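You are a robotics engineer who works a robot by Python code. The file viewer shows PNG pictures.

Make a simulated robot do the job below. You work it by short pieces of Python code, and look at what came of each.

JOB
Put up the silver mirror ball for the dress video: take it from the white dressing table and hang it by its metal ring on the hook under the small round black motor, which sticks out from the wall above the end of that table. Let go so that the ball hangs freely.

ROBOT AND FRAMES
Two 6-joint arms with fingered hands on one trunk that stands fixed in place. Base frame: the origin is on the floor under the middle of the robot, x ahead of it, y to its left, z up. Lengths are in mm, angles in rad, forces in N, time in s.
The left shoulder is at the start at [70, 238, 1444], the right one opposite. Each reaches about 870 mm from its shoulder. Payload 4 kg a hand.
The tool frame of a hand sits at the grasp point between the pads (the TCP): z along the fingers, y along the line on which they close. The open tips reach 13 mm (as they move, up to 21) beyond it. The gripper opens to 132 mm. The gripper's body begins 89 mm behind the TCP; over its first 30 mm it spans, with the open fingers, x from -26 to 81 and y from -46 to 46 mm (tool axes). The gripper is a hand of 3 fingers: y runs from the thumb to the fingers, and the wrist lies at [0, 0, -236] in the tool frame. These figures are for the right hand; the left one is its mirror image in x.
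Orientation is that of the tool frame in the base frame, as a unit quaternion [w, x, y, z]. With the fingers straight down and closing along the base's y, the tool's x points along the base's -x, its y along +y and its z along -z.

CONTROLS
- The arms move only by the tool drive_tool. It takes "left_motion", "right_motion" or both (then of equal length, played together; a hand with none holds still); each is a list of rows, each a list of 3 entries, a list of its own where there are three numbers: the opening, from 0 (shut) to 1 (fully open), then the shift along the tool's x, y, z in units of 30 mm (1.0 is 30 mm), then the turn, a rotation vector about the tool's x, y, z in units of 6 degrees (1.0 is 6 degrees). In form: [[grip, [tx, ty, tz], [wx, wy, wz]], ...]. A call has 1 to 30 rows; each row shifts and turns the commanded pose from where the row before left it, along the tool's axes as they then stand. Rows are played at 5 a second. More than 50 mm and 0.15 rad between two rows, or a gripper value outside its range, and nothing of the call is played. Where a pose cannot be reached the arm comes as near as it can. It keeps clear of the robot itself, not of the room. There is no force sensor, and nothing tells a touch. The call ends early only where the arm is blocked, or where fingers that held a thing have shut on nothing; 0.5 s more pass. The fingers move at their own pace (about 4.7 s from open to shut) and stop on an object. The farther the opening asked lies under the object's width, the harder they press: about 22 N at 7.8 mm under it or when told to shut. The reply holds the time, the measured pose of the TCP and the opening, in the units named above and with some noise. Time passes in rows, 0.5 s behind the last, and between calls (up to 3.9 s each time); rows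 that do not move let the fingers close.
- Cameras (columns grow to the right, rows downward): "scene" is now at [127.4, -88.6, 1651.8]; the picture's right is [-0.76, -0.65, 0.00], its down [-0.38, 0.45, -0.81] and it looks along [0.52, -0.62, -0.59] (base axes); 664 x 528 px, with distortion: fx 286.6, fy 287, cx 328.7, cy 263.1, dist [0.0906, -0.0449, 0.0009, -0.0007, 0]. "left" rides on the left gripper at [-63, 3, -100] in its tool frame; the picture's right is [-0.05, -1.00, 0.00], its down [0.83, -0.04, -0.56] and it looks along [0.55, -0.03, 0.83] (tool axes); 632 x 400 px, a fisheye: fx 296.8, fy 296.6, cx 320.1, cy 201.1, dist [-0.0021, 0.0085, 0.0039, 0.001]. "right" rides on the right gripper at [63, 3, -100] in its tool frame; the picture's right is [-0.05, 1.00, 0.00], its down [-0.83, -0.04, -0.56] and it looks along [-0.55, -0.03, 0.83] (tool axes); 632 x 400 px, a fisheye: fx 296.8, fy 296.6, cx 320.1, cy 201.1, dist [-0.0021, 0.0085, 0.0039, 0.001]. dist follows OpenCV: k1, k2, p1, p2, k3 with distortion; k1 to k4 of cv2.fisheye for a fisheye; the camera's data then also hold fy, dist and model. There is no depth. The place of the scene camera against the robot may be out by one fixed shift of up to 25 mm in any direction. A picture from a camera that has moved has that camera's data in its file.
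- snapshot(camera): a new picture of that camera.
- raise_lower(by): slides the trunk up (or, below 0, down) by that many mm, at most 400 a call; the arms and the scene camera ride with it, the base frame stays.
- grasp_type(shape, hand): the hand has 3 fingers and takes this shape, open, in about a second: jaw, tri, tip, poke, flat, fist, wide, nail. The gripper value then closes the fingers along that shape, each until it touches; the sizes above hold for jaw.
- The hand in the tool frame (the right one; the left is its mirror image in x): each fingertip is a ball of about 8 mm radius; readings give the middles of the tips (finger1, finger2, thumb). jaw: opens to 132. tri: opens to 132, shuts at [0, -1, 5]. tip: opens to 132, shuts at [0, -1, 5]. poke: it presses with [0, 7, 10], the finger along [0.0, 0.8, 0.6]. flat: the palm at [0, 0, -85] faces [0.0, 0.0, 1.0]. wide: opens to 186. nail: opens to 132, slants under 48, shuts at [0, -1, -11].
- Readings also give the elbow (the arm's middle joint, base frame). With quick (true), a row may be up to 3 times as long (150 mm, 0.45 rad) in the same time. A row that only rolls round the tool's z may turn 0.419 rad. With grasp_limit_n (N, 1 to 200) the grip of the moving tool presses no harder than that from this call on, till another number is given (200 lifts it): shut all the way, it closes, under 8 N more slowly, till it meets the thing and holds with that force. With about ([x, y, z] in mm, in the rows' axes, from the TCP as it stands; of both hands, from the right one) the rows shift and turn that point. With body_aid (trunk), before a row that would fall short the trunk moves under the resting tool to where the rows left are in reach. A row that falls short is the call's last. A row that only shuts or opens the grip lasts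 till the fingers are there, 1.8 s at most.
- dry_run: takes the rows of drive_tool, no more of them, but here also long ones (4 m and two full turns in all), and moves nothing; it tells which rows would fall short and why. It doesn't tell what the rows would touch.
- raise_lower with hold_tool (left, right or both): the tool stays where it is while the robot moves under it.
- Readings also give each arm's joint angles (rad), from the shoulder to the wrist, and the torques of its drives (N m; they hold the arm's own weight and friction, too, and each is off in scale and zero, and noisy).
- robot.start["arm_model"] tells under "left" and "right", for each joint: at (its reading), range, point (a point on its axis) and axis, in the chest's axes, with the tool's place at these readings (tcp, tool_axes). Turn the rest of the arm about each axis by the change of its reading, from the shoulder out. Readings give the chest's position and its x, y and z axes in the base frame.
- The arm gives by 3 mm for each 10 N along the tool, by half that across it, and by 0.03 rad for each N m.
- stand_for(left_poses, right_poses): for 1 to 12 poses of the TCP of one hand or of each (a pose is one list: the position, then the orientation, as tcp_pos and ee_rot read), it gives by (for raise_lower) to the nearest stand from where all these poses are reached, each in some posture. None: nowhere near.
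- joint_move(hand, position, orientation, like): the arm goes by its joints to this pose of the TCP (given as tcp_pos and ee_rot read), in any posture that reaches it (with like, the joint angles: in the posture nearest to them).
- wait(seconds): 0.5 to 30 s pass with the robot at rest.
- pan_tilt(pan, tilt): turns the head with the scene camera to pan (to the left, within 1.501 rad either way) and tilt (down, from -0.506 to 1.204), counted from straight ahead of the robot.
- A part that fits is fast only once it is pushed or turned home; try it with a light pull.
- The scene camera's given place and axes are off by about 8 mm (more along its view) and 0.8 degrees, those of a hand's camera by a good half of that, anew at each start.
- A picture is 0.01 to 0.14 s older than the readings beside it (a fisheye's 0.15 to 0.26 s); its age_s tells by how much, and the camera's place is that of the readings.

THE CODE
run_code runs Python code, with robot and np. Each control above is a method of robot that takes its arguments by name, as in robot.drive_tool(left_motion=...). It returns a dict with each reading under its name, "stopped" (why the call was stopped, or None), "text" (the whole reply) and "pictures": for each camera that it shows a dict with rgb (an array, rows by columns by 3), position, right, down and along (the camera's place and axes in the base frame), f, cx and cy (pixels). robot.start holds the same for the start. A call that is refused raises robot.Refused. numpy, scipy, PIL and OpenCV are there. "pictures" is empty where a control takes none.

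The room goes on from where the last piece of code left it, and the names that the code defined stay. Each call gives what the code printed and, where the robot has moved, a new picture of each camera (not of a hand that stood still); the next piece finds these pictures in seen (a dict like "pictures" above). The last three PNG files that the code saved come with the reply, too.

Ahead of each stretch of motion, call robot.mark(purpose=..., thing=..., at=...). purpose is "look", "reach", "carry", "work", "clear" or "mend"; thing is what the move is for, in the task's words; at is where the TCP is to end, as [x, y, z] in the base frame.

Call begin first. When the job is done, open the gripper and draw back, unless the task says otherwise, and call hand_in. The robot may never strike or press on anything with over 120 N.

Request:
begin()

```text
The code runs in /workdir/runs/start0.
clock: 0.0
left_tcp_pos: [324.1, 497.7, 1567.1]
left_ee_rot: [-0.001, -0.001, 1.0, 0.0]
left_width: 131.8
left_shape: jaw
left_fingertips: [[-11.6, 74.2, 5.0], [11.6, 74.1, 5.1], [-0.3, -75.1, 3.5]]
left_joint angles: [0.283, 2.386, 0.0, 1.484, -0.777, 1.916, -1.635]
left_joint torques: [4.9, 11.7, -0.49, -2.43, 0.04, 0.13, 0.0]
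left_elbow: [31.9, 458.2, 1679.2]
right_tcp_pos: [399.4, -474.7, 1567.6]
right_ee_rot: [0.0, 0.0, 1.0, 0.0]
right_width: 131.9
right_shape: jaw
right_fingertips: [[12.3, 73.5, 4.3], [-11.5, 73.4, 5.1], [-0.7, -75.2, 4.1]]
right_joint angles: [-0.002, 2.559, 0.0, 1.306, -0.597, 1.787, 1.424]
right_joint torques: [5.9, 9.25, 0.0, -4.68, 0.16, 0.05, -0.16]
right_elbow: [101.5, -411.7, 1712.0]
trunk travel left (down, up): [-890.0, 50.0]
chest position: [2.3, 0.6, 1444.2]
chest axes: [[1.0, 0.0, -0.0014], [0.0, 1.0, -0.0001], [0.0014, 0.0001, 1.0]]
head pan, tilt: [-0.867, 0.627]
at 0 s; pictures: scene, right, left
```

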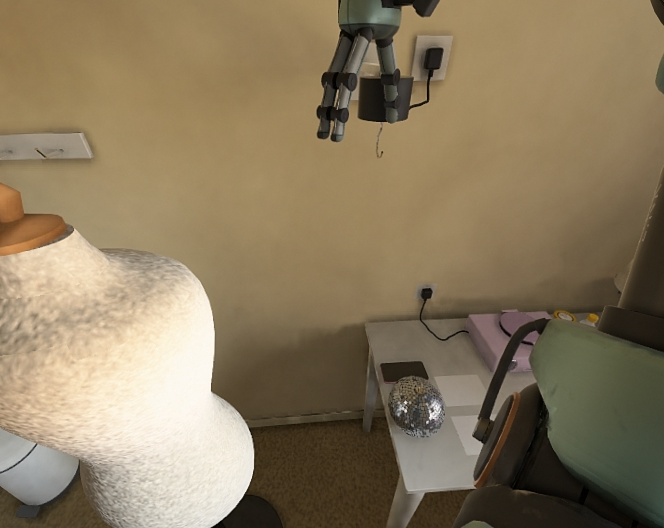

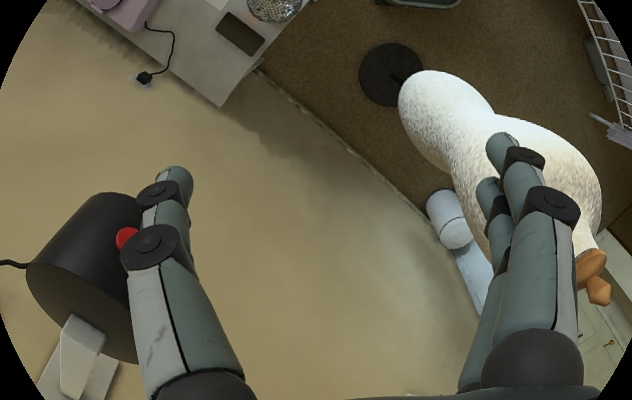

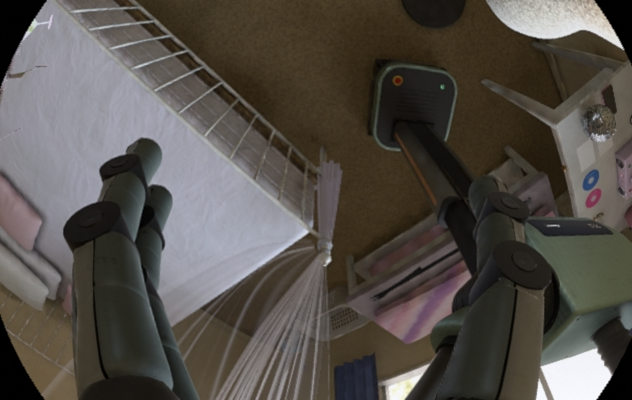

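```python
from PIL import Image
import cv2
s=robot.start
print(s.keys())
for k,p in s['pictures'].items():
    print(k,{a:(b if a!='rgb' else b.shape) for a,b in p.items()})
print(s['arm_model'])
def crop(p,box,name,sc=6):
    im=Image.fromarray(np.asarray(p['rgb']).astype(np.uint8)).crop(box)
    im=im.resize((im.width*sc,im.height*sc),Image.BICUBIC); im.save(name)
crop(s['pictures']['scene'],(310,20,470,180),'a.png')
crop(s['pictures']['scene'],(360,330,490,460),'b.png',8)
crop(s['pictures']['left'],(560,80,632,170),'c.png',10)
```

```text
dict_keys(['stopped', 'text', 'clock', 'left_tcp_pos', 'left_ee_rot', 'left_width', 'left_shape', 'left_fingertips', 'left_joint angles', 'left_joint torques', 'left_elbow', 'right_tcp_pos', 'right_ee_rot', 'right_width', 'right_shape', 'right_fingertips', 'right_joint angles', 'right_joint torques', 'right_elbow', 'trunk travel left (down, up)', 'chest position', 'chest axes', 'head pan, tilt', 'pictures', 'arm_model'])
scene {'position': array([ 127.4,  -88.6, 1651.8]), 'right': array([-0.7631, -0.6462,  0.0011]), 'down': array([-0.38  ,  0.4474, -0.8096]), 'along': array([ 0.5227, -0.6183, -0.587 ]), 'f': 286.6, 'cx': 328.7, 'cy': 263.1, 'fy': 287.0, 'dist': array([ 0.0906, -0.0449,  0.0009, -0.0007,  0.    ]), 'model': 'radial', 'age_s': 0.018, 'rgb': (528, 664, 3)}
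right {'position': array([ 336. , -472.2, 1668.1]), 'right': array([5.290e-02, 9.986e-01, 9.000e-04]), 'down': array([ 0.8305, -0.0446,  0.5552]), 'along': array([ 0.5545, -0.0286, -0.8317]), 'f': 296.8, 'cx': 320.1, 'cy': 201.1, 'fy': 296.6, 'dist': array([-0.0021,  0.0085,  0.0039,  0.001 ]), 'model': 'fisheye', 'age_s': 0.218, 'rgb': (400, 632, 3)}
left {'position': array([ 386.5,  499.5, 1667.8]), 'right': array([ 0.0514, -0.9986,  0.0011]), 'down': array([-0.8305, -0.0421,  0.5555]), 'along': array([-0.5547, -0.0295, -0.8315]), 'f': 296.8, 'cx': 320.1, 'cy': 201.1, 'fy': 296.6, 'dist': array([-0.0021,  0.0085,  0.0039,  0.001 ]), 'model': 'fisheye', 'age_s': 0.213, 'rgb': (400, 632, 3)}
{'left': {'at': [0.28257, 2.38569, 0.0, 1.48336, -0.77597, 1.91567, -1.6345], 'range': [[-1.15192, 2.96706], [-0.40143, 2.56563], [0.0, 0.0], [0.03491, 2.51327], [-2.86234, 2.86234], [-2.00713, 2.00713], [-3.00197, 3.00197]], 'point': [[68.0, 167.7, 0.6], [68.0, 237.5, 0.6], [48.4, 303.4, 67.7], [31.4, 457.3, 232.9], [117.6, 483.8, 287.3], [318.9, 496.7, 360.2], [319.0, 496.7, 305.2]], 'axis': [[0.0, -1.0, -0.0001], [0.96, 0.0, 0.2801], [0.0, 0.0, 0.0], [0.1921, 0.7277, -0.6584], [-0.9385, -0.0599, -0.3401], [-0.0638, 0.998, 0.0004], [-0.0021, -0.0005, 1.0]], 'slides': [False, False, False, False, False, False, False], 'tcp': [319.4, 496.8, 123.9], 'tool_axes': [[-1.0, -0.0001, -0.0021], [-0.0001, 1.0, 0.0005], [0.0021, 0.0005, -1.0]]}, 'right': {'at': [-0.00244, 2.55918, 0.0, 1.30603, -0.59743, 1.78757, 1.42332], 'range': [[-1.15192, 2.96706], [-0.40143, 2.56563], [0.0, 0.0], [0.03491, 2.51327], [-2.86234, 2.86234], [-2.00713, 2.00713], [-3.00197, 3.00197]], 'point': [[68.0, -168.1, 0.5], [68.0, -237.9, 0.5], [68.1, -290.8, 80.8], [98.2, -414.2, 268.1], [187.9, -444.6, 314.2], [395.0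, -475.5, 360.8], [395.1, -475.4, 305.8]], 'axis': [[0.0, -1.0, -0.0001], [-1.0, 0.0, 0.0011], [0.0, 0.0, 0.0], [0.0006, 0.8351, 0.5501], [0.9654, -0.1439, 0.2174], [0.1471, 0.9891, 0.0014], [0.0026, 0.001, -1.0]], 'slides': [False, False, False, False, False, False, False], 'tcp': [395.6, -475.2, 124.5], 'tool_axes': [[-1.0, 0.0002, -0.0026], [0.0002, 1.0, 0.001], [0.0026, 0.001, -1.0]]}}
at 0 s; pictures: a.png, b.png, c.png
```

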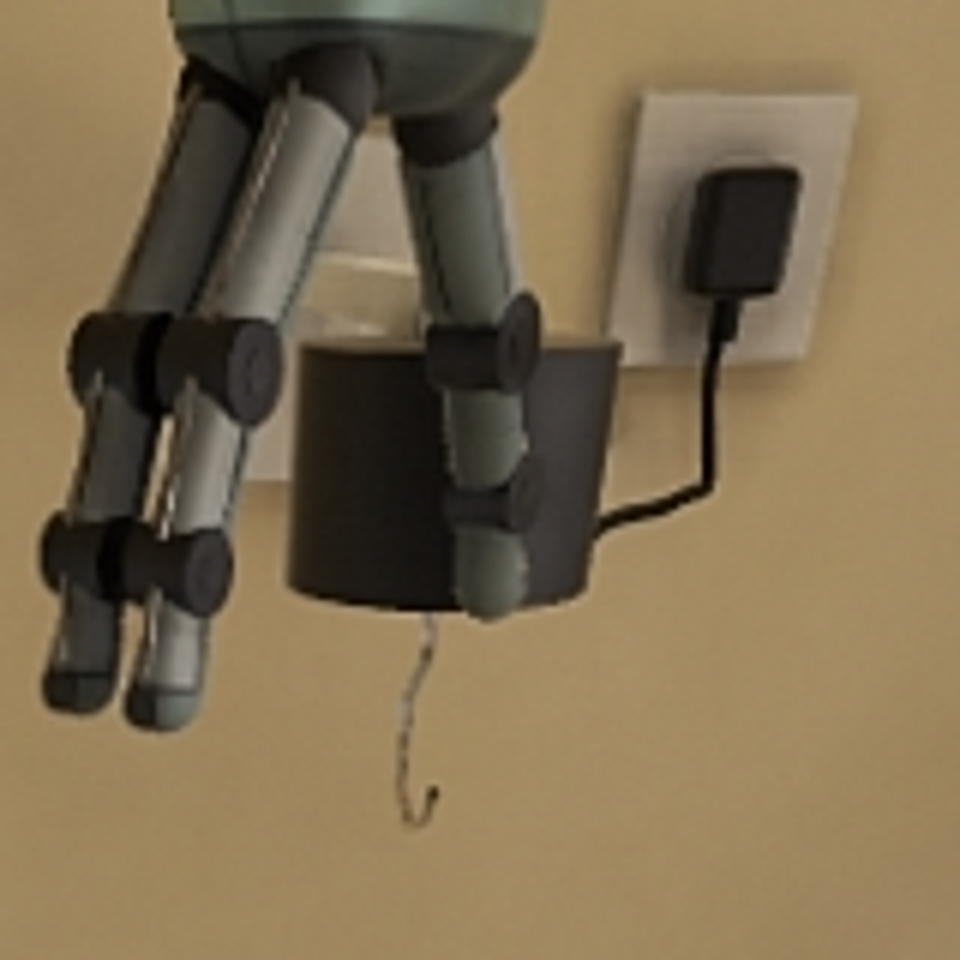

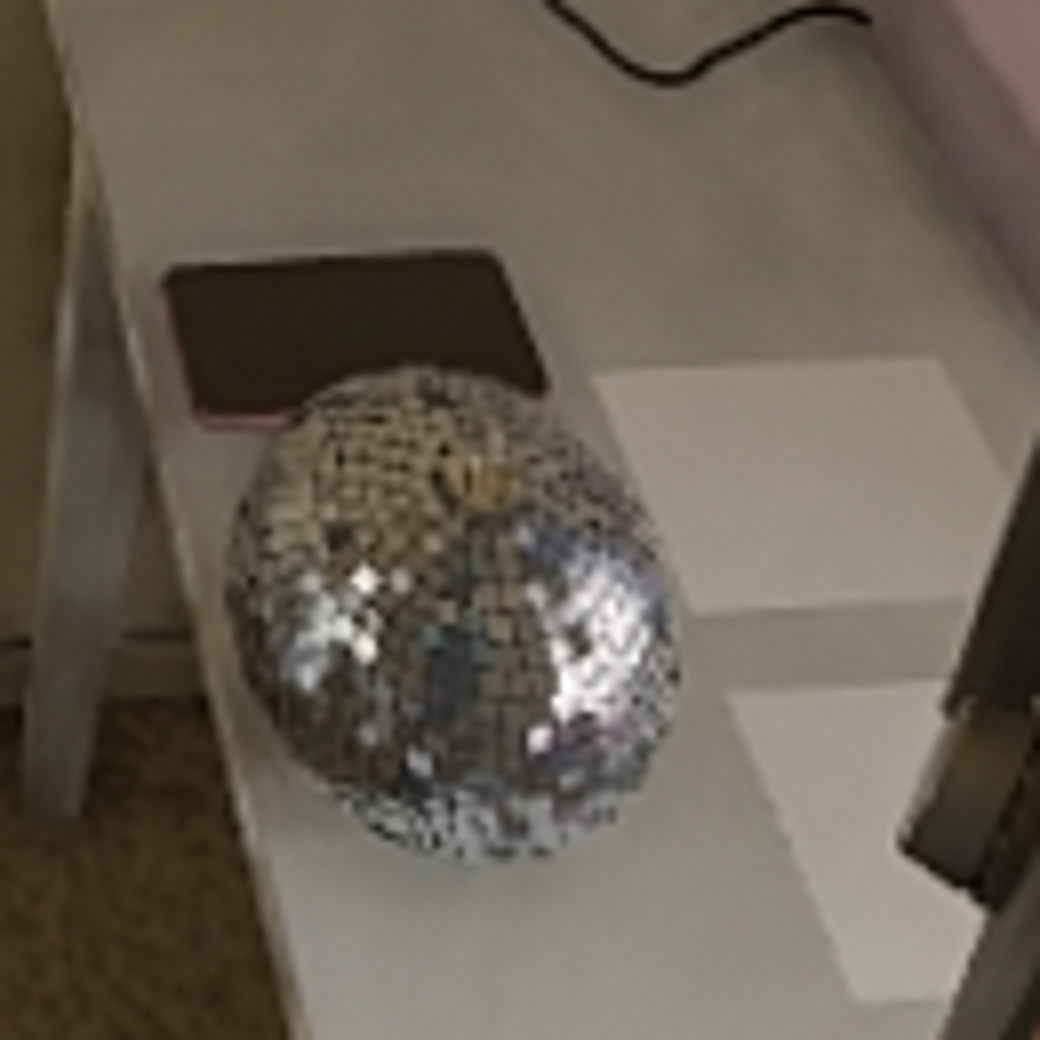

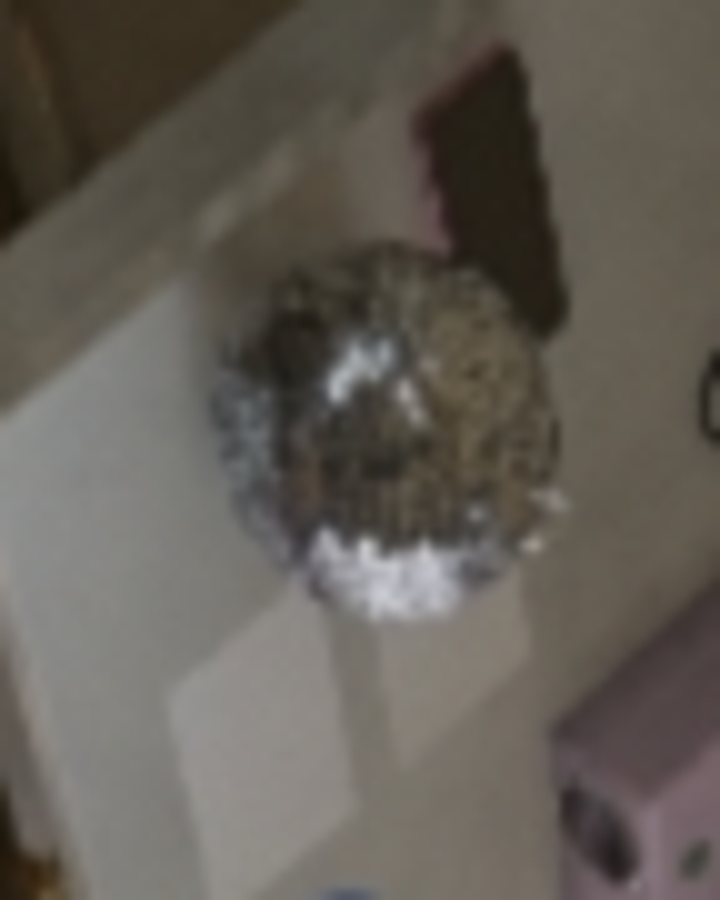

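```python
from scipy.spatial.transform import Rotation as Rot
from scipy.optimize import least_squares
np.set_printoptions(precision=3,suppress=True,linewidth=150)
def K(p): return np.array([[p['f'],0,p['cx']],[0,p['fy'],p['cy']],[0,0,1.]])
def Rc(p): return np.array([p['right'],p['down'],p['along']]).T
def ray(p,u,v):
    pt=np.array([[[u,v]]],float)
    if p['model']=='fisheye':
        x=(u-p['cx'])/p['f']; y=(v-p['cy'])/p['fy']; td=np.hypot(x,y); k=p['dist']; t=td
        for i in range(30): t=td/(1+k[0]*t**2+k[1]*t**4+k[2]*t**6+k[3]*t**8)
        d=np.array([x/td*np.sin(t),y/td*np.sin(t),np.cos(t)]) if td>1e-9 else np.array([0,0,1.])
    else:
        q=cv2.undistortPointsIter(pt,K(p),np.array(p['dist']),None,None,(3,100,1e-9))[0,0]; d=np.array([q[0],q[1],1.])
    d=Rc(p)@d; return d/np.linalg.norm(d)
def proj(p,X):
    X=np.atleast_2d(np.array(X,float)); c=(X-p['position'])@Rc(p)
    if p['model']=='fisheye':
        r=np.hypot(c[:,0],c[:,1]); t=np.arctan2(r,c[:,2]); k=p['dist']; td=t*(1+k[0]*t**2+k[1]*t**4+k[2]*t**6+k[3]*t**8)
        return np.c_[p['cx']+p['f']*td*c[:,0]/r,p['cy']+p['fy']*td*c[:,1]/r]
    return cv2.projectPoints(c,np.zeros(3),np.zeros(3),K(p),np.array(p['dist']))[0][:,0]
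def tri(*obs):
    A=np.zeros((3,3));b=np.zeros(3)
    for p,u,v in obs:
        d=ray(p,u,v);M=np.eye(3)-np.outer(d,d);A+=M;b+=M@p['position']
    X=np.linalg.solve(A,b)
    return X,[np.linalg.norm(np.cross(X-p['position'],ray(p,u,v))).round(1) for p,u,v in obs]
def onz(p,u,v,z):
    d=ray(p,u,v);return p['position']+d*(z-p['position'][2])/d[2]
S0,R0,L0=[s['pictures'][k] for k in('scene','right','left')]
B,e=tri((S0,416.5,406.5),(L0,598,122.7));print('ball',B,e)
for a,b in(((387.6,403),(445.1,411)),((411,375.1),(422,437.6))):
    print('dia',np.arccos(ray(S0,*a)@ray(S0,*b))*np.linalg.norm(B-S0['position']))
print(proj(R0,B))
print('table far corner',tri((S0,365,323),(R0,221,106)))
print('table near corner',tri((S0,408,491),(L0,553,126)))
print('plug',tri((S0,426.5,293),(R0,144,77)))
print('phone',tri((S0,380.3,363.8),(R0,251,57)))
crop(R0,(0,150,200,400),'a.png',4)
crop(R0,(190,0,340,110),'b.png',7)
crop(L0,(470,0,632,240),'c.png',4)
```

```text
ball [ 240.45  -594.714  834.996] [np.float64(23.5), np.float64(23.5)]
dia 155.3727219127043
dia 155.6506327513116
[[271.15  -3.67]]
table far corner (array([ 550.709, -809.99 ,  750.144]), [np.float64(8.7), np.float64(8.7)])
table near corner (array([ 165.053, -432.59 ,  748.333]), [np.float64(16.4), np.float64(16.4)])
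plug (array([ 393.467, -989.482,  883.291]), [np.float64(8.8), np.float64(8.8)])
phone (array([ 403.955, -691.369,  741.575]), [np.float64(9.4), np.float64(9.4)])
at 0 s; pictures: a.png, b.png, c.png
```

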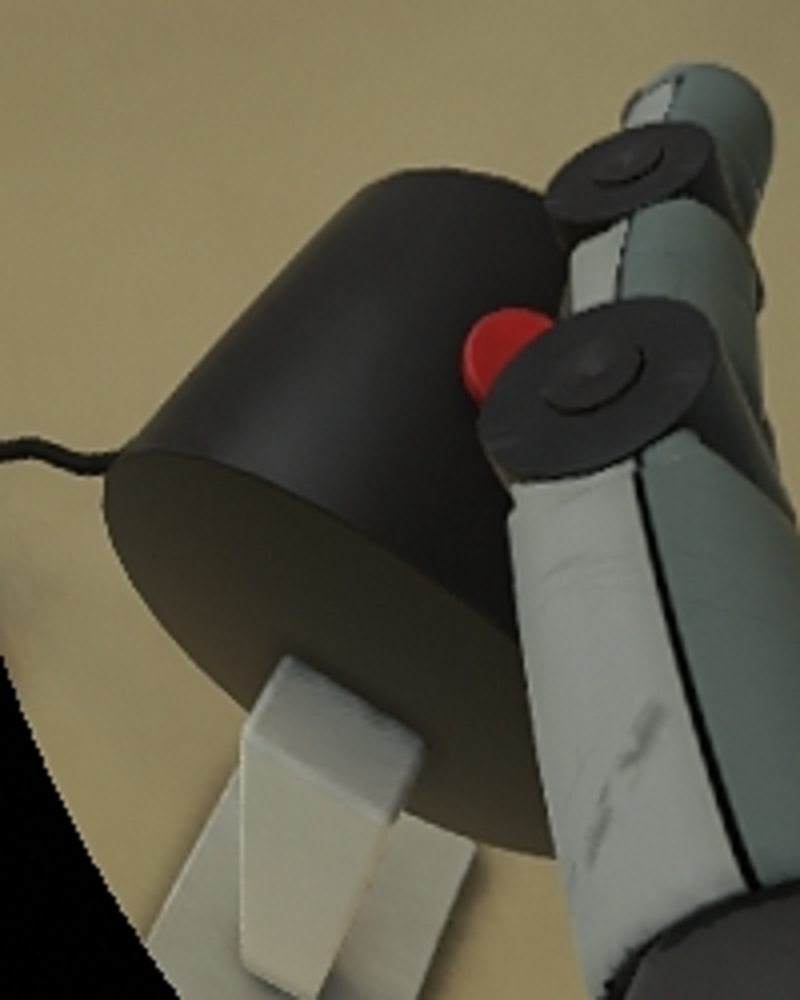

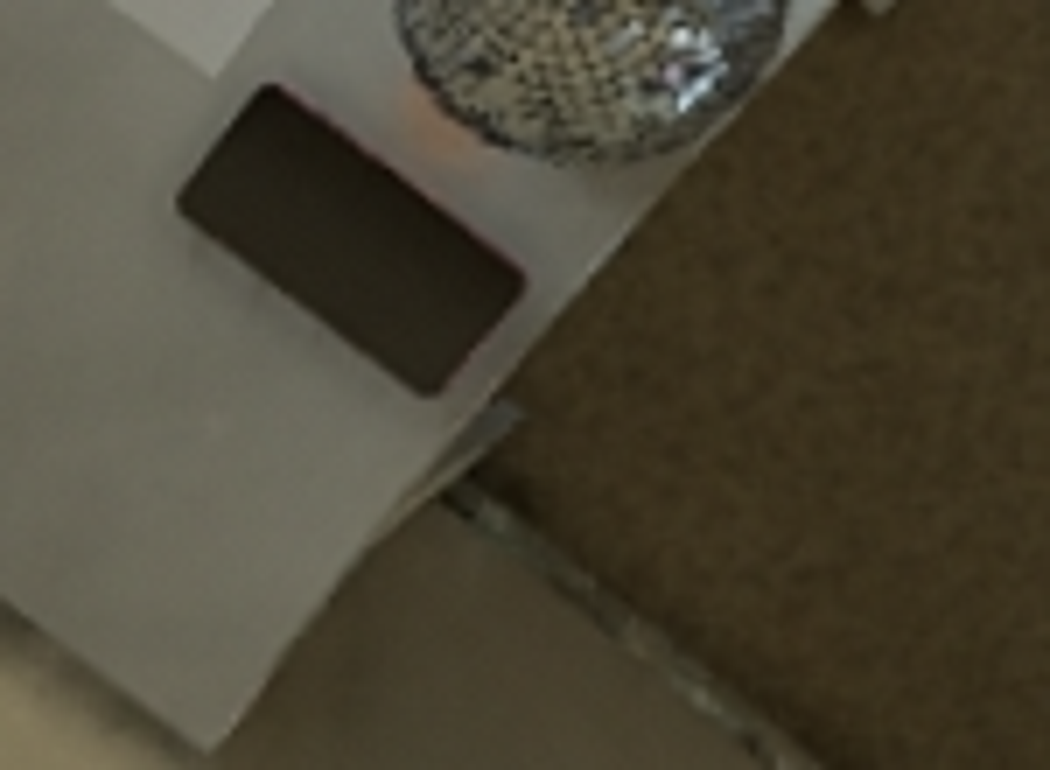

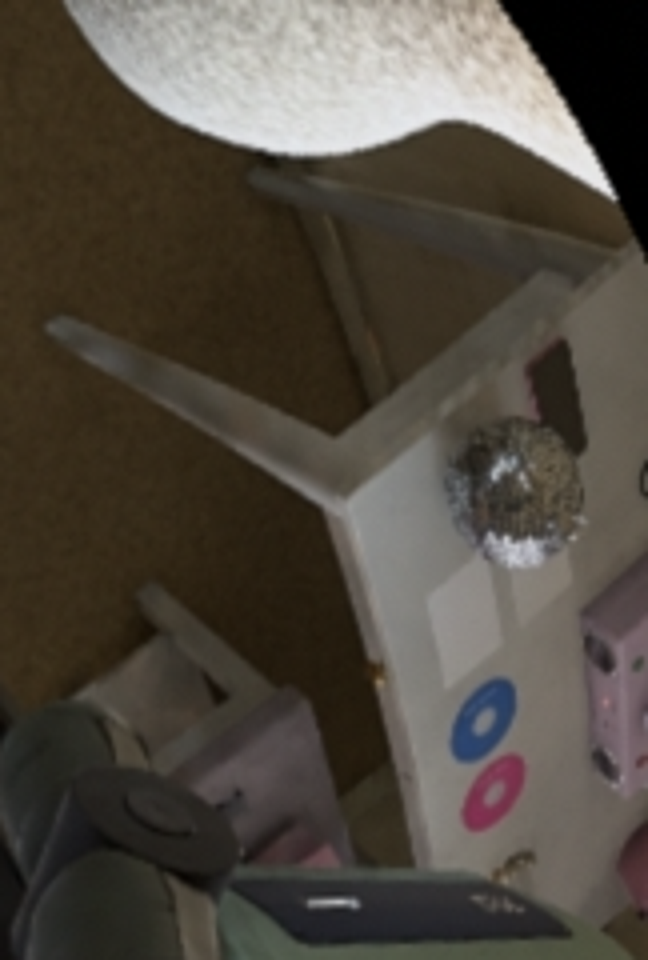

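```python
def RT(r,h='right'):
    q=r[h+'_ee_rot'];return Rot.from_quat([q[1],q[2],q[3],q[0]]).as_matrix(),np.array(r[h+'_tcp_pos'],float)
R,T=RT(s)
tips=np.array(s['right_fingertips'])@R.T+T
print(tips,proj(S0,tips),proj(R0,tips))
print('motor top centre',tri((S0,386.5,77.5),(R0,95,318)))
print('button',ray(R0,128,239))
print('mannequin knob',tri((S0,2,186),(R0,601,297)))
print('mannequin base',onz(R0,391,75,20),onz(L0,433,-2,20))
ims=[robot.snapshot(camera='scene') for i in range(6)]
print(ims[0].keys(), ims[0].get('clock'))
A=np.mean([i['pictures']['scene']['rgb'] for i in ims],0)
P=dict(ims[0]['pictures']['scene']);P['rgb']=A
print(P['position'],P['along'])
crop(P,(355,112,405,168),'a.png',16)
crop(P,(380,368,452,442),'b.png',13)
```

```text
[[ 387.1 -401.2 1563.3]
 [ 410.9 -401.3 1562.5]
 [ 400.1 -549.9 1563.5]] [[331.508 135.546]
 [318.043 133.432]
 [383.485 117.458]] [[489.649 157.507]
 [477.539 201.971]
 [160.662 198.155]]
motor top centre (array([ 418.421, -570.391, 1617.014]), [np.float64(3.8), np.float64(3.8)])
button [ 0.505 -0.628 -0.592]
mannequin knob (array([ 615.879,  -98.907, 1521.354]), [np.float64(3.0), np.float64(3.0)])
mannequin base [615.032 -91.354  20.   ] [624.766 -95.337  20.   ]
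dict_keys(['stopped', 'text', 'taken', 'pictures']) None
[ 127.4  -88.6 1651.8] [ 0.523 -0.618 -0.587]
at 0 s; pictures: a.png, b.png
```

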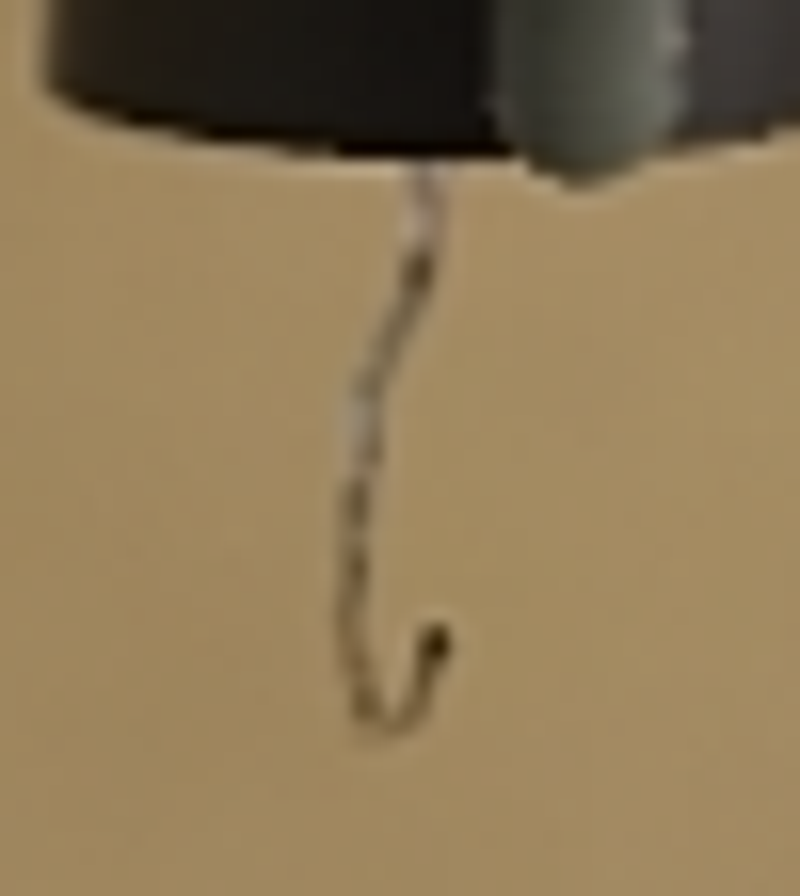

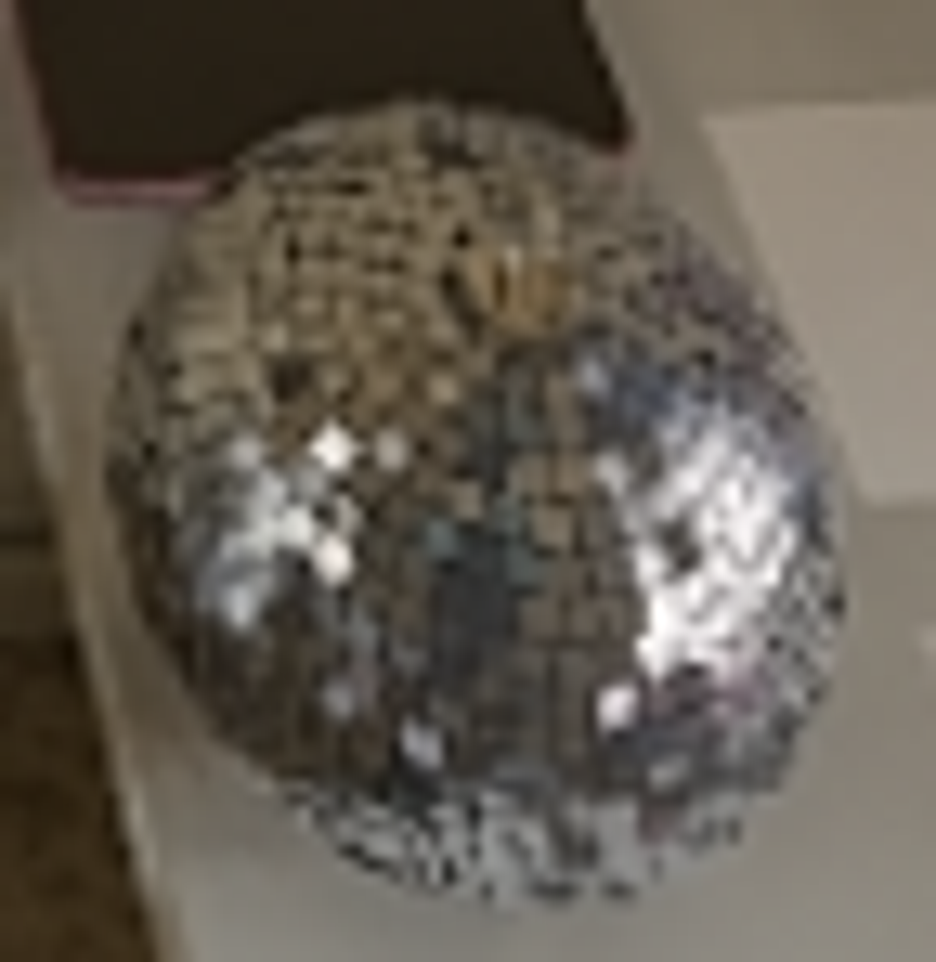

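```python
def avg(cam,n=6):
    ims=[robot.snapshot(camera=cam)['pictures'][cam] for i in range(n)]
    P=dict(ims[-1]);P['rgb']=np.mean([i['rgb'] for i in ims],0)
    for k in('position','right','down','along'):P[k]=np.mean([i[k] for i in ims],0)
    return P
def gcrop(p,box,name,sc=8,step=10,pts=None,gain=1):
    im=Image.fromarray(np.clip(np.asarray(p['rgb'])*float(gain),0,255).astype(np.uint8)).crop(box)
    a=np.array(im.resize((im.width*sc,im.height*sc),Image.BICUBIC))
    for x in range(-(-box[0]//step)*step,box[2],step):
        X=int((x-box[0]+.5)*sc);cv2.line(a,(X,0),(X,12),(0,255,255),1);cv2.putText(a,str(x),(X-12,24),0,.4,(0,255,255),1)
        for y in range(-(-box[1]//step)*step,box[3],step):
            cv2.circle(a,(X,int((y-box[1]+.5)*sc)),1,(0,255,255),-1)
    for y in range(-(-box[1]//step)*step,box[3],step):
        Y=int((y-box[1]+.5)*sc);cv2.line(a,(0,Y),(12,Y),(0,255,255),1);cv2.putText(a,str(y),(14,Y+4),0,.4,(0,255,255),1)
    if pts is not None:
        for u,v in pts: cv2.circle(a,(int((u-box[0]+.5)*sc),int((v-box[1]+.5)*sc)),2,(255,0,0),-1)
    Image.fromarray(a).save(name)
def azel(d): return np.degrees([np.arctan2(d[1],d[0]),np.arcsin(d[2]/np.linalg.norm(d))])
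rim=np.array([(104,490),(130,570),(190,655),(245,708),(420,818),(540,855),(160,452),(260,478),(350,522),(440,580),(510,640)])/4+[0,150]-.5
q=np.array([onz(R0,u,v,R0['position'][2]-100)-R0['position'] for u,v in rim])
f=least_squares(lambda x:np.hypot(q[:,0]-x[0],q[:,1]-x[1])-x[2],[150,-150,50]);print(f.x,f.fun)
print([azel(ray(S0,*a)) for a in((360,78),(413,77),(358,116),(407.5,117),(381.3,123),(379,157),(381.7,152))])
print([azel(ray(S0,*a)) for a in((337,136.7),(322.5,134.5),(391,117.3))],[azel(t-S0['position']) for t in tips])
print(azel(ray(R0,108,192)))
gcrop(R0,(440,110,560,240),'a.png',7)
gcrop(R0,(120,150,220,250),'b.png',7)
gcrop(S0,(305,60,425,165),'c.png',8)
```

```text
[ 182.541 -209.234   71.765] [ 0.943 -1.5   -0.453  0.069  0.717  0.223  0.468  0.192  0.726  0.578 -1.965]
[array([-54.913,  -3.806]), array([-63.36 ,  -3.651]), array([-54.948,  -9.203]), array([-63.47 ,  -9.197]), array([-59.134, -10.202]), array([-59.373, -15.659]), array([-59.772, -14.808])]
[array([-51.3  , -12.467]), array([-48.622, -12.119]), array([-60.696,  -9.308])] [array([-50.281, -12.285]), array([-47.804, -11.946]), array([-59.41 ,  -9.357])]
[-61.81  -40.145]
at 0 s; pictures: a.png, b.png, c.png
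```

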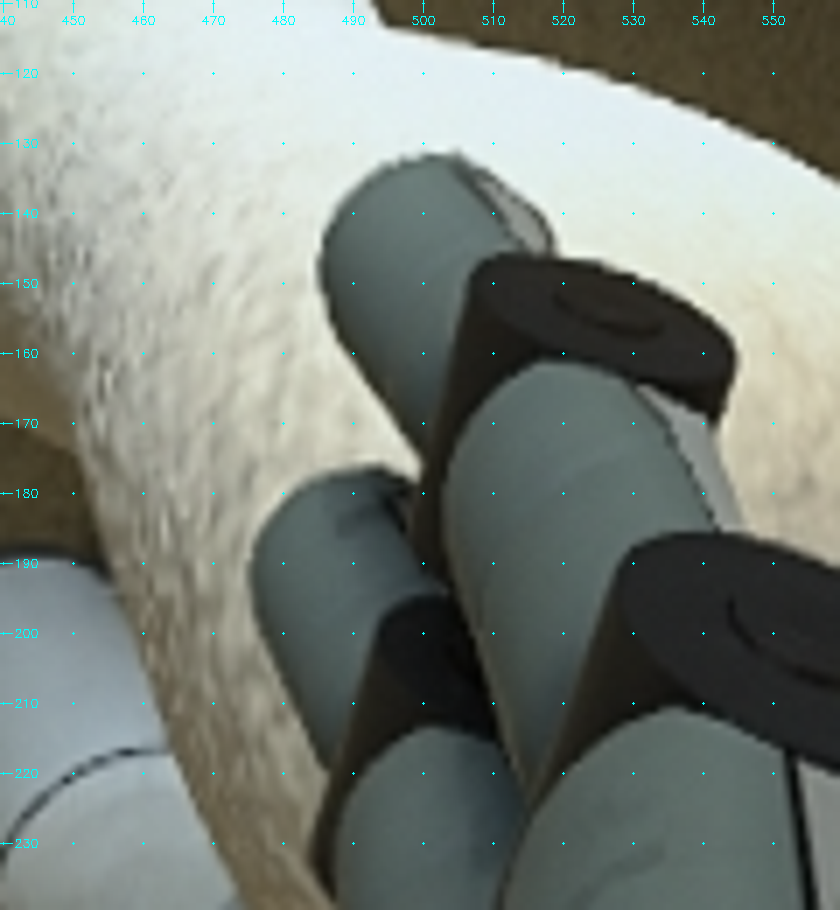

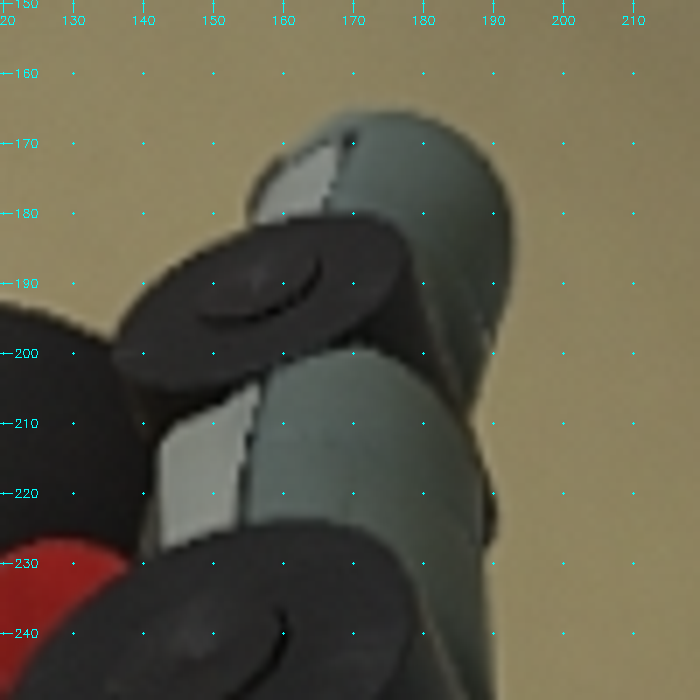

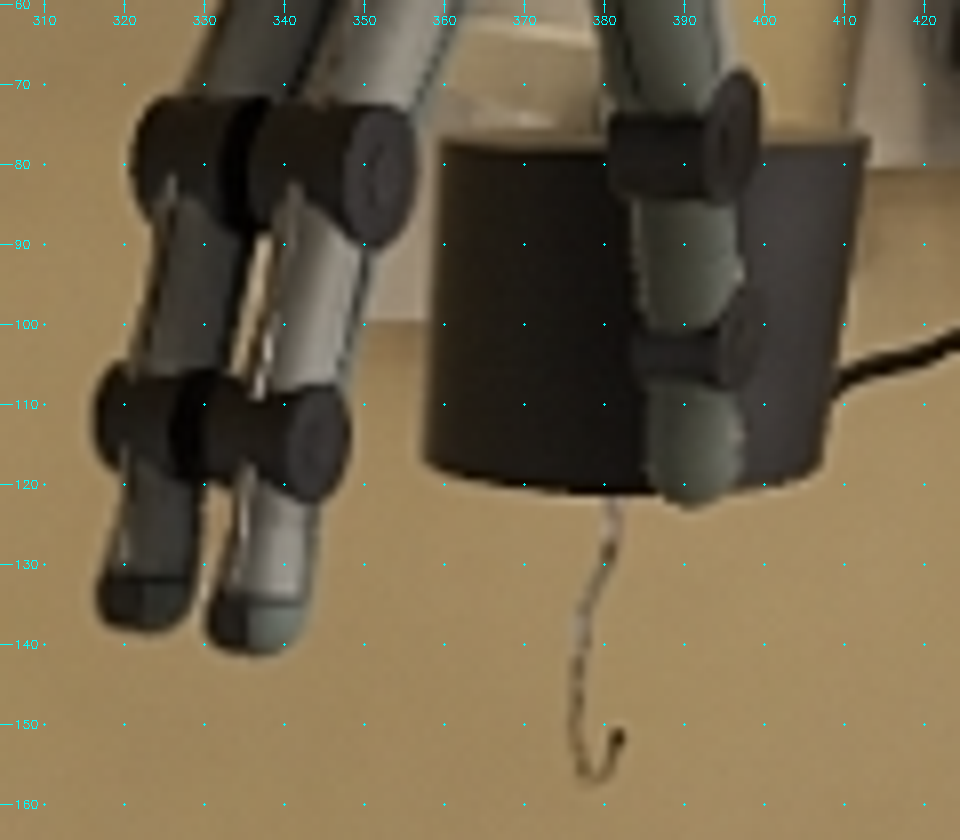

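```python
AM=s['arm_model']['right'];at=np.array(AM['at']);rg=np.array(AM['range']);PT=np.array(AM['point']);AX=np.array(AM['axis'])
CH=np.array(s['chest position']);CA=np.array(s['chest axes']).T
idx=[0,1,3,4,5,6]
def rv(a,t):
    a=a/np.linalg.norm(a);Kx=np.array([[0,-a[2],a[1]],[a[2],0,-a[0]],[-a[1],a[0],0]]);return np.eye(3)+np.sin(t)*Kx+(1-np.cos(t))*Kx@Kx
def fk(q,dz=0):
    M=np.eye(3);t=np.zeros(3);pts=[]
    for i in range(7):
        pts.append(M@PT[i]+t)
        if i==2: continue
        Ri=rv(AX[i],q[i]-at[i]);t=t+M@(PT[i]-Ri@PT[i]);M=M@Ri
    o=CH+[0,0,dz]
    return CA@M@np.array(AM['tool_axes']).T,CA@(M@np.array(AM['tcp'])+t)+o,np.array(pts)@CA.T+o
def ik(R,T,q0,dz=0):
    def f(x):
        q=np.zeros(7);q[idx]=x;r,t,_=fk(q,dz);return np.r_[(t-T)/200,Rot.from_matrix(r@R.T).as_rotvec()]
    x0=np.clip(np.array(q0)[idx],rg[idx,0]+1e-4,rg[idx,1]-1e-4)
    o=least_squares(f,x0,bounds=(rg[idx,0],rg[idx,1]),max_nfev=40);q=np.zeros(7);q[idx]=o.x
    return q,np.linalg.norm(o.fun)
def ori(az,pitch,roll=0):
    a,p=np.radians([az,pitch]);z=np.array([np.cos(a)*np.cos(p),np.sin(a)*np.cos(p),-np.sin(p)])
    x=np.array([np.cos(a)*np.sin(p),np.sin(a)*np.sin(p),np.cos(p)]);return np.c_[x,np.cross(z,x),z]@rv(np.array([0,0,1.]),np.radians(roll))
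rng=np.random.default_rng(0)
def allik(R,T,dz,n=8):
    out=[]
    for i in range(n):
        q,e=ik(R,T,rng.uniform(rg[:,0],rg[:,1]),dz)
        if e<2e-3 and not any(np.abs(q-o).max()<.05 for o in out):out.append(q)
    return out
print(fk(at)[1], ori(180,90))
for dz in(-200,-400):
  for az in(-30,-60,-90,-120):
    print('pick',dz,az,[(q.round(2),fk(q,dz)[2][3].round()) for q in allik(ori(az,15),np.array([255,-595,825]),dz)])
for dz in(0,-120):
  for az in(-10,-40,-70,-100):
    print('hang',dz,az,[(q.round(2),fk(q,dz)[2][3].round()) for q in allik(ori(az,15),np.array([450,-603,1400]),dz)])
```

```text
[ 398.074 -474.588 1568.194] [[-1.  0. -0.]
 [ 0.  1.  0.]
 [ 0.  0. -1.]]
pick -200 -30 []
pick -200 -60 [(array([-0.94,  0.8 ,  0.  ,  1.98, -0.9 , -1.29, -2.56]), array([ -92., -468., 1090.]))]
pick -200 -90 [(array([-0.53,  0.54,  0.  ,  1.88, -0.8 , -1.66, -2.85]), array([ -42., -401.,  991.])), (array([-0.53,  0.54,  0.  ,  1.88,  2.34,  1.66,  0.29]), array([ -42., -401.,  991.]))]
pick -200 -120 []
pick -400 -30 []
pick -400 -60 []
pick -400 -90 []
pick -400 -120 []
hang 0 -10 []
hang 0 -40 []
hang 0 -70 [(array([-0.06,  1.79,  0.  ,  2.21,  0.46, -1.8 , -2.89]), array([ 104., -550., 1513.])), (array([ 0.17,  1.35,  0.  ,  2.21,  0.11, -1.92,  2.95]), array([ 111., -550., 1381.])), (array([-0.06,  1.79,  0.  ,  2.21, -2.68,  1.8 ,  0.25]), array([ 104., -550., 1513.]))]
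hang 0 -100 [(array([ 0.65,  0.53,  0.  ,  1.8 ,  2.14,  1.99, -0.81]), array([ 261., -399., 1242.])), (array([ 0.65,  0.53,  0.  ,  1.8 , -1.  , -1.99,  2.33]), array([ 261., -399., 1242.]))]
hang -120 -10 []
hang -120 -40 []
hang -120 -70 [(array([ 0.11,  2.16,  0.  ,  2.12, -2.29,  1.62,  0.21]), array([  80., -503., 1506.])), (array([ 0.11,  2.16,  0.  ,  2.12,  0.85, -1.62, -2.93]), array([  80., -503., 1506.]))]
hang -120 -100 [(array([ 0.98,  0.48,  0.  ,  1.71,  2.01,  1.95, -1.09]), array([ 324., -384., 1191.])), (array([ 0.98,  0.48,  0.  ,  1.71, -1.13, -1.95,  2.05]), array([ 324., -384., 1191.]))]
at 0 s; pictures: none, as the robot has not moved
```

```python
def adj(p,dx):
    # shift (camera axes, mm) and turn (camera axes, rad)
    P=dict(p);M=Rc(p);P['position']=p['position']+M@dx[:3];M=M@Rot.from_rotvec(dx[3:]).as_matrix()
    P['right'],P['down'],P['along']=M.T;return P
tipsT=np.array([[12,74,5],[-12,74,5],[0,-75,4.]]);tips=tipsT@R.T+T
obs=np.array([(502,148),(491,192),(174,184)])
o=least_squares(lambda x:np.r_[(proj(adj(R0,x),tips)-obs).ravel()/1.5,x[:3]/3,x[3:]/.005],np.zeros(6));print(o.x,o.fun)
dR=o.x;Rr=adj(R0,dR)
def onplane(p,u,v,P0,n):
    d=ray(p,u,v);return p['position']+d*((P0-p['position'])@n)/(d@n)
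for nm,uv,x in(('f dist',(526,154),22),('f mid',(558,205),24),('t dist',(157,190),10),('t mid',(148,243),12)):
    print(nm,(onplane(Rr,*uv,T+R[:,0]*x,R[:,0])-T)@R)
obs=np.array([(336.7,135.7),(322.5,133.3),(391,117.3)])
o=least_squares(lambda x:np.r_[(proj(adj(S0,x),tips)-obs).ravel()/.5,x[:3]/12,x[3:]/.009],np.zeros(6));print(o.x,o.fun)
Ss=adj(S0,o.x)
for nm,uv,x in(('f dist',(344.3,114.7),21),('f mid',(351.8,81.3),23),('f base',(364,34),12),('t dist',(397,102),9),('t mid',(396.3,76.5),11),('t base',(383,38),0)):
    print(nm,(onplane(Ss,*uv,T+R[:,0]*x,R[:,0])-T)@R)
gcrop(R0,(430,110,632,400),'a.png',3,20)
gcrop(L0,(40,120,240,400),'b.png',3,20)
LA=avg('left');gcrop(LA,(575,98,625,148),'c.png',16,gain=1.6)
```

```text
[-6.721  5.025 -0.061 -0.002 -0.003 -0.003] [-0.032 -0.585 -0.302  0.296 -0.25   0.692 -2.24   1.675 -0.02  -0.384 -0.551 -0.551]
f dist [ 22.     65.103 -23.05 ]
f mid [ 24.     52.343 -56.251]
t dist [ 10.    -69.465 -16.949]
t mid [ 12.    -55.11  -49.586]
[-3.84  -4.681 14.948  0.004 -0.006 -0.006] [ 0.232  0.578  0.209 -0.376 -0.566 -0.301 -0.32  -0.39   1.246  0.406 -0.694 -0.676]
f dist [ 21.     71.592 -19.085]
f mid [ 23.     62.267 -51.394]
f base [ 12.     28.476 -93.235]
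t dist [  9.    -72.476 -17.385]
t mid [ 11.    -57.423 -49.681]
t base [  0.    -30.927 -90.99 ]
at 0 s; pictures: a.png, b.png, c.png
```

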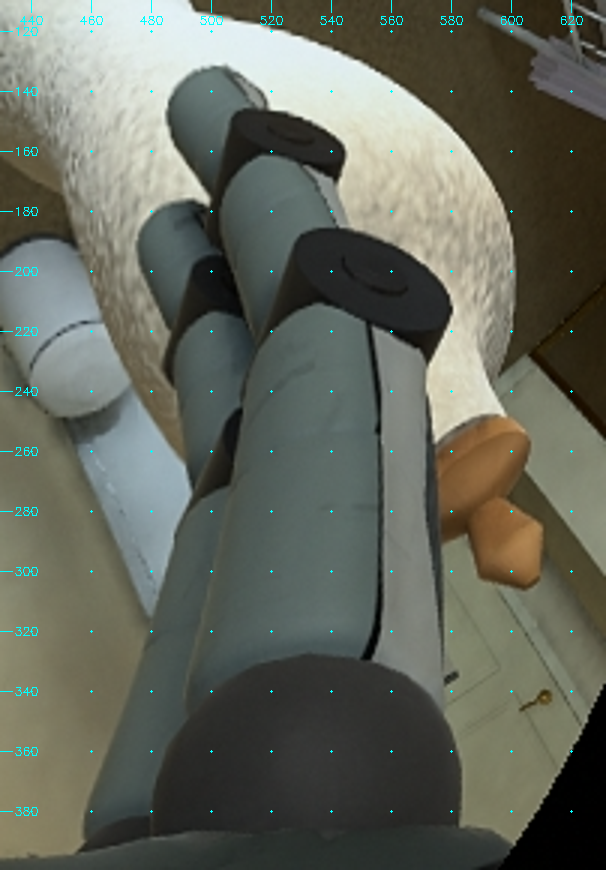

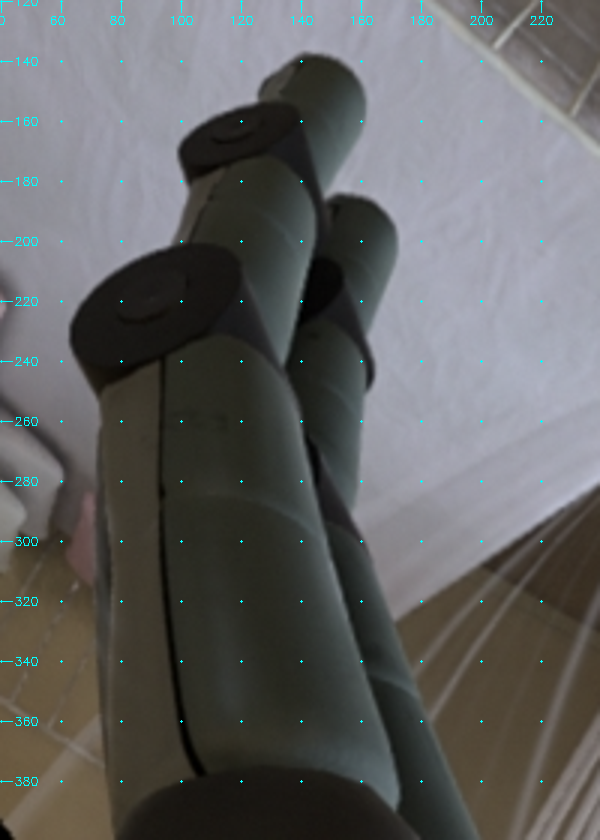

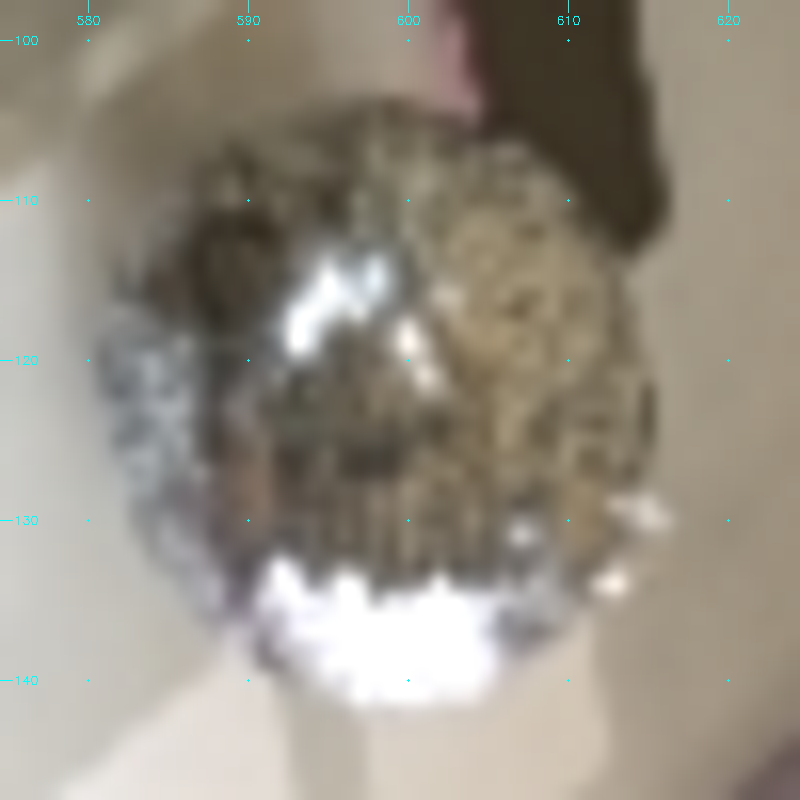

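```python
def margin(q): return np.min(np.minimum(q-rg[:,0],rg[:,1]-q)[idx])
seeds=[np.array([-0.3,0.6,0,1.8,2.2,1.6,0.]),np.array([0,2.,0,2.1,-2.4,1.6,0.2]),np.array([1.2,1.2,0,2.1,-2.6,1.2,-1.])]
def best(R,T,dz,seeds=seeds):
    for sd in seeds:
        q,e=ik(R,T,sd,dz)
        if e<2e-3:return q
for nm,C in(('pick',np.array([255,-595,825.])),('hang',np.array([450,-603,1390.]))):
  for dz in(0,-100,-200,-300):
    for az in(-20,-40,-60,-75,-90,-105):
        Rr_=ori(az,8);q=best(Rr_,C-15*Rr_[:,2],dz)
        if q is not None: print(nm,dz,az,q.round(2),round(margin(q),2),fk(q,dz)[2][3].round())
```

```text
pick 0 -40 [-0.38  0.35  0.    0.71  0.89  0.99  1.55] 0.67 [ -14. -347. 1154.]
pick 0 -60 [-0.33  0.26  0.    0.84  1.34  1.03  1.15] 0.66 [  -1. -320. 1142.]
pick 0 -75 [-0.21  0.21  0.    0.81  1.58  1.16  0.98] 0.61 [  36. -304. 1132.]
pick 0 -90 [-0.01  0.18  0.    0.64  1.77  1.31  0.92] 0.59 [  95. -296. 1129.]
pick -100 -20 [-0.8   0.63  0.    1.2   0.87  0.92  1.63] 0.35 [ -95. -426. 1143.]
pick -100 -40 [-0.78  0.52  0.    1.41  1.36  0.9   1.14] 0.37 [-104. -395. 1125.]
pick -100 -60 [-0.65  0.39  0.    1.49  1.69  1.06  0.76] 0.5 [ -86. -358. 1090.]
pick -100 -75 [-0.51  0.31  0.    1.46  1.85  1.24  0.6 ] 0.65 [ -52. -335. 1063.]
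pick -100 -90 [-0.33  0.27  0.    1.37  1.95  1.45  0.51] 0.56 [  -3. -322. 1043.]
pick -100 -105 [-0.14  0.26  0.    1.21  2.06  1.64  0.51] 0.36 [  57. -319. 1034.]
pick -200 -40 [-1.11  0.84  0.    1.84  1.78  1.13  0.94] 0.04 [-108. -476. 1123.]
pick -200 -60 [-0.89  0.63  0.    1.92  1.99  1.26  0.58] 0.26 [-112. -426. 1058.]
pick -200 -75 [-0.69  0.49  0.    1.9   2.07  1.43  0.39] 0.46 [ -87. -389. 1008.]
pick -200 -90 [-0.49  0.41  0.    1.81  2.1   1.63  0.28] 0.38 [ -41. -364.  971.]
pick -200 -105 [-0.28  0.37  0.    1.66  2.14  1.83  0.25] 0.18 [  16. -354.  950.]
pick -300 -75 [-0.88  0.92  0.    2.24  2.39  1.79  0.41] 0.22 [ -60. -492.  997.]
pick -300 -90 [-0.58  0.68  0.    2.15  2.31  1.9   0.16] 0.11 [ -42. -438.  919.]
hang 0 -75 [ 0.24  0.92  0.    2.21  2.68  1.93 -0.56] 0.08 [ 146. -493. 1264.]
hang 0 -90 [ 0.46  0.56  0.    1.98  2.19  1.89 -0.8 ] 0.12 [ 219. -407. 1215.]
hang 0 -105 [ 0.63  0.42  0.    1.71  1.91  1.91 -0.76] 0.09 [ 267. -369. 1227.]
hang -100 -75 [ 0.59  0.85  0.    2.17  2.65  1.98 -0.9 ] 0.03 [ 212. -479. 1187.]
hang -100 -90 [ 0.74  0.53  0.    1.95  2.14  1.88 -1.06] 0.12 [ 279. -400. 1162.]
hang -100 -105 [ 0.87  0.41  0.    1.68  1.84  1.88 -0.98] 0.13 [ 315. -365. 1179.]
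hang -200 -60 [ 0.4   1.99  0.    2.18 -2.45  1.62 -0.1 ] 0.33 [  47. -531. 1375.]
hang -200 -75 [ 0.98  0.66  0.    2.04  2.48  1.92 -1.29] 0.09 [ 298. -433. 1129.]
hang -200 -90 [ 1.06  0.45  0.    1.83  2.04  1.81 -1.28] 0.19 [ 337. -376. 1130.]
hang -200 -105 [ 1.15  0.36  0.    1.55  1.75  1.8  -1.14] 0.21 [ 357. -350. 1150.]
hang -300 -40 [ 0.76  1.92  0.    1.99 -2.16  1.31 -0.63] 0.52 [  18. -539. 1244.]
hang -300 -60 [ 1.32  0.7   0.    1.94  2.79  1.94 -1.48] 0.07 [ 315. -444. 1113.]
hang -300 -75 [ 1.35  0.47  0.    1.81  2.3   1.81 -1.53] 0.2 [ 355. -383. 1110.]
hang -300 -90 [ 1.38  0.35  0.    1.6   1.94  1.72 -1.41] 0.29 [ 372. -347. 1118.]
hang -300 -105 [ 1.46  0.3   0.    1.31  1.66  1.72 -1.2 ] 0.29 [ 378. -331. 1141.]
at 0 s; pictures: none, as the robot has not moved
```

```python
print([onz(R0,u,v,1380).round() for u,v in((495,113),(540,122),(580,150),(600,190),(480,240))])
print([onz(R0,u,v,900).round() for u,v in((430,70),(398,110),(460,80))])
last=s
def rows_for(poses,R,T,grip):
    rows=[]
    for i,(R2,T2) in enumerate(poses):
        g=grip[i] if hasattr(grip,'__len__') else grip
        rows.append([float(g),list(map(float,R.T@(T2-T)/30)),list(map(float,Rot.from_matrix(R.T@R2).as_rotvec()/np.radians(6)))]);R,T=R2,T2
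    return rows
def line(R1,T1,R2,T2,n,ease=True):
    w=Rot.from_matrix(R1.T@R2).as_rotvec();out=[]
    for i in range(1,n+1):
        t=i/n
        if ease:t=.5*t+.5*(3*t*t-2*t**3)
        out.append((R1@Rot.from_rotvec(w*t).as_matrix(),T1+(T2-T1)*t))
    return out
def show(r):
    print({k:r.get(k) for k in('stopped','clock','right_tcp_pos','right_ee_rot','right_width','right_fingertips','right_joint angles','right_joint torques','right_elbow','chest position')})
def run(poses,grip,**kw):
    global last
    R,T=RT(last);r=robot.drive_tool(right_motion=rows_for(poses,R,T,grip),**kw);last=r;show(r);return r
def dry(poses,grip=1):
    R,T=RT(last);print(robot.dry_run(right_motion=rows_for(poses,R,T,grip))['text'])
R,T=RT(last);T1=T+[0,55,-80]
ps=line(R,T,R,T1,5);dry(ps)
robot.mark(purpose='reach',thing='silver mirror ball',at=[255,-580,825])
r1=run(ps,1)
```

```text
[array([ 421., -282., 1380.]), array([ 427., -210., 1380.]), array([ 462., -117., 1380.]), array([ 531.,  -27., 1380.]), array([ 608., -255., 1380.])]
[array([ 449., -188.,  900.]), array([ 563., -272.,  900.]), array([471., -96., 900.])]
every row is in reach
right fingertips at the last pose, as now bent (base frame): [[386.0, -346.0, 1483.0], [410.0, -346.0, 1483.0], [398.0, -495.0, 1484.0]]
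{'stopped': None, 'clock': 2.0, 'right_tcp_pos': [399.2, -420.6, 1486.9], 'right_ee_rot': [-0.001, 0.0, 1.0, 0.0], 'right_width': 131.9, 'right_fingertips': [[12.3, 73.5, 4.3], [-11.5, 73.4, 5.1], [-0.7, -75.2, 4.1]], 'right_joint angles': [0.075, 2.519, 0.0, 1.686, -0.62, 1.552, 1.639], 'right_joint torques': [5.74, 7.95, 0.08, -4.47, 0.05, 0.1, -0.08], 'right_elbow': [80.0, -426.3, 1705.0], 'chest position': [2.3, 0.7, 1444.2]}
at 2 s; pictures: scene, right
```

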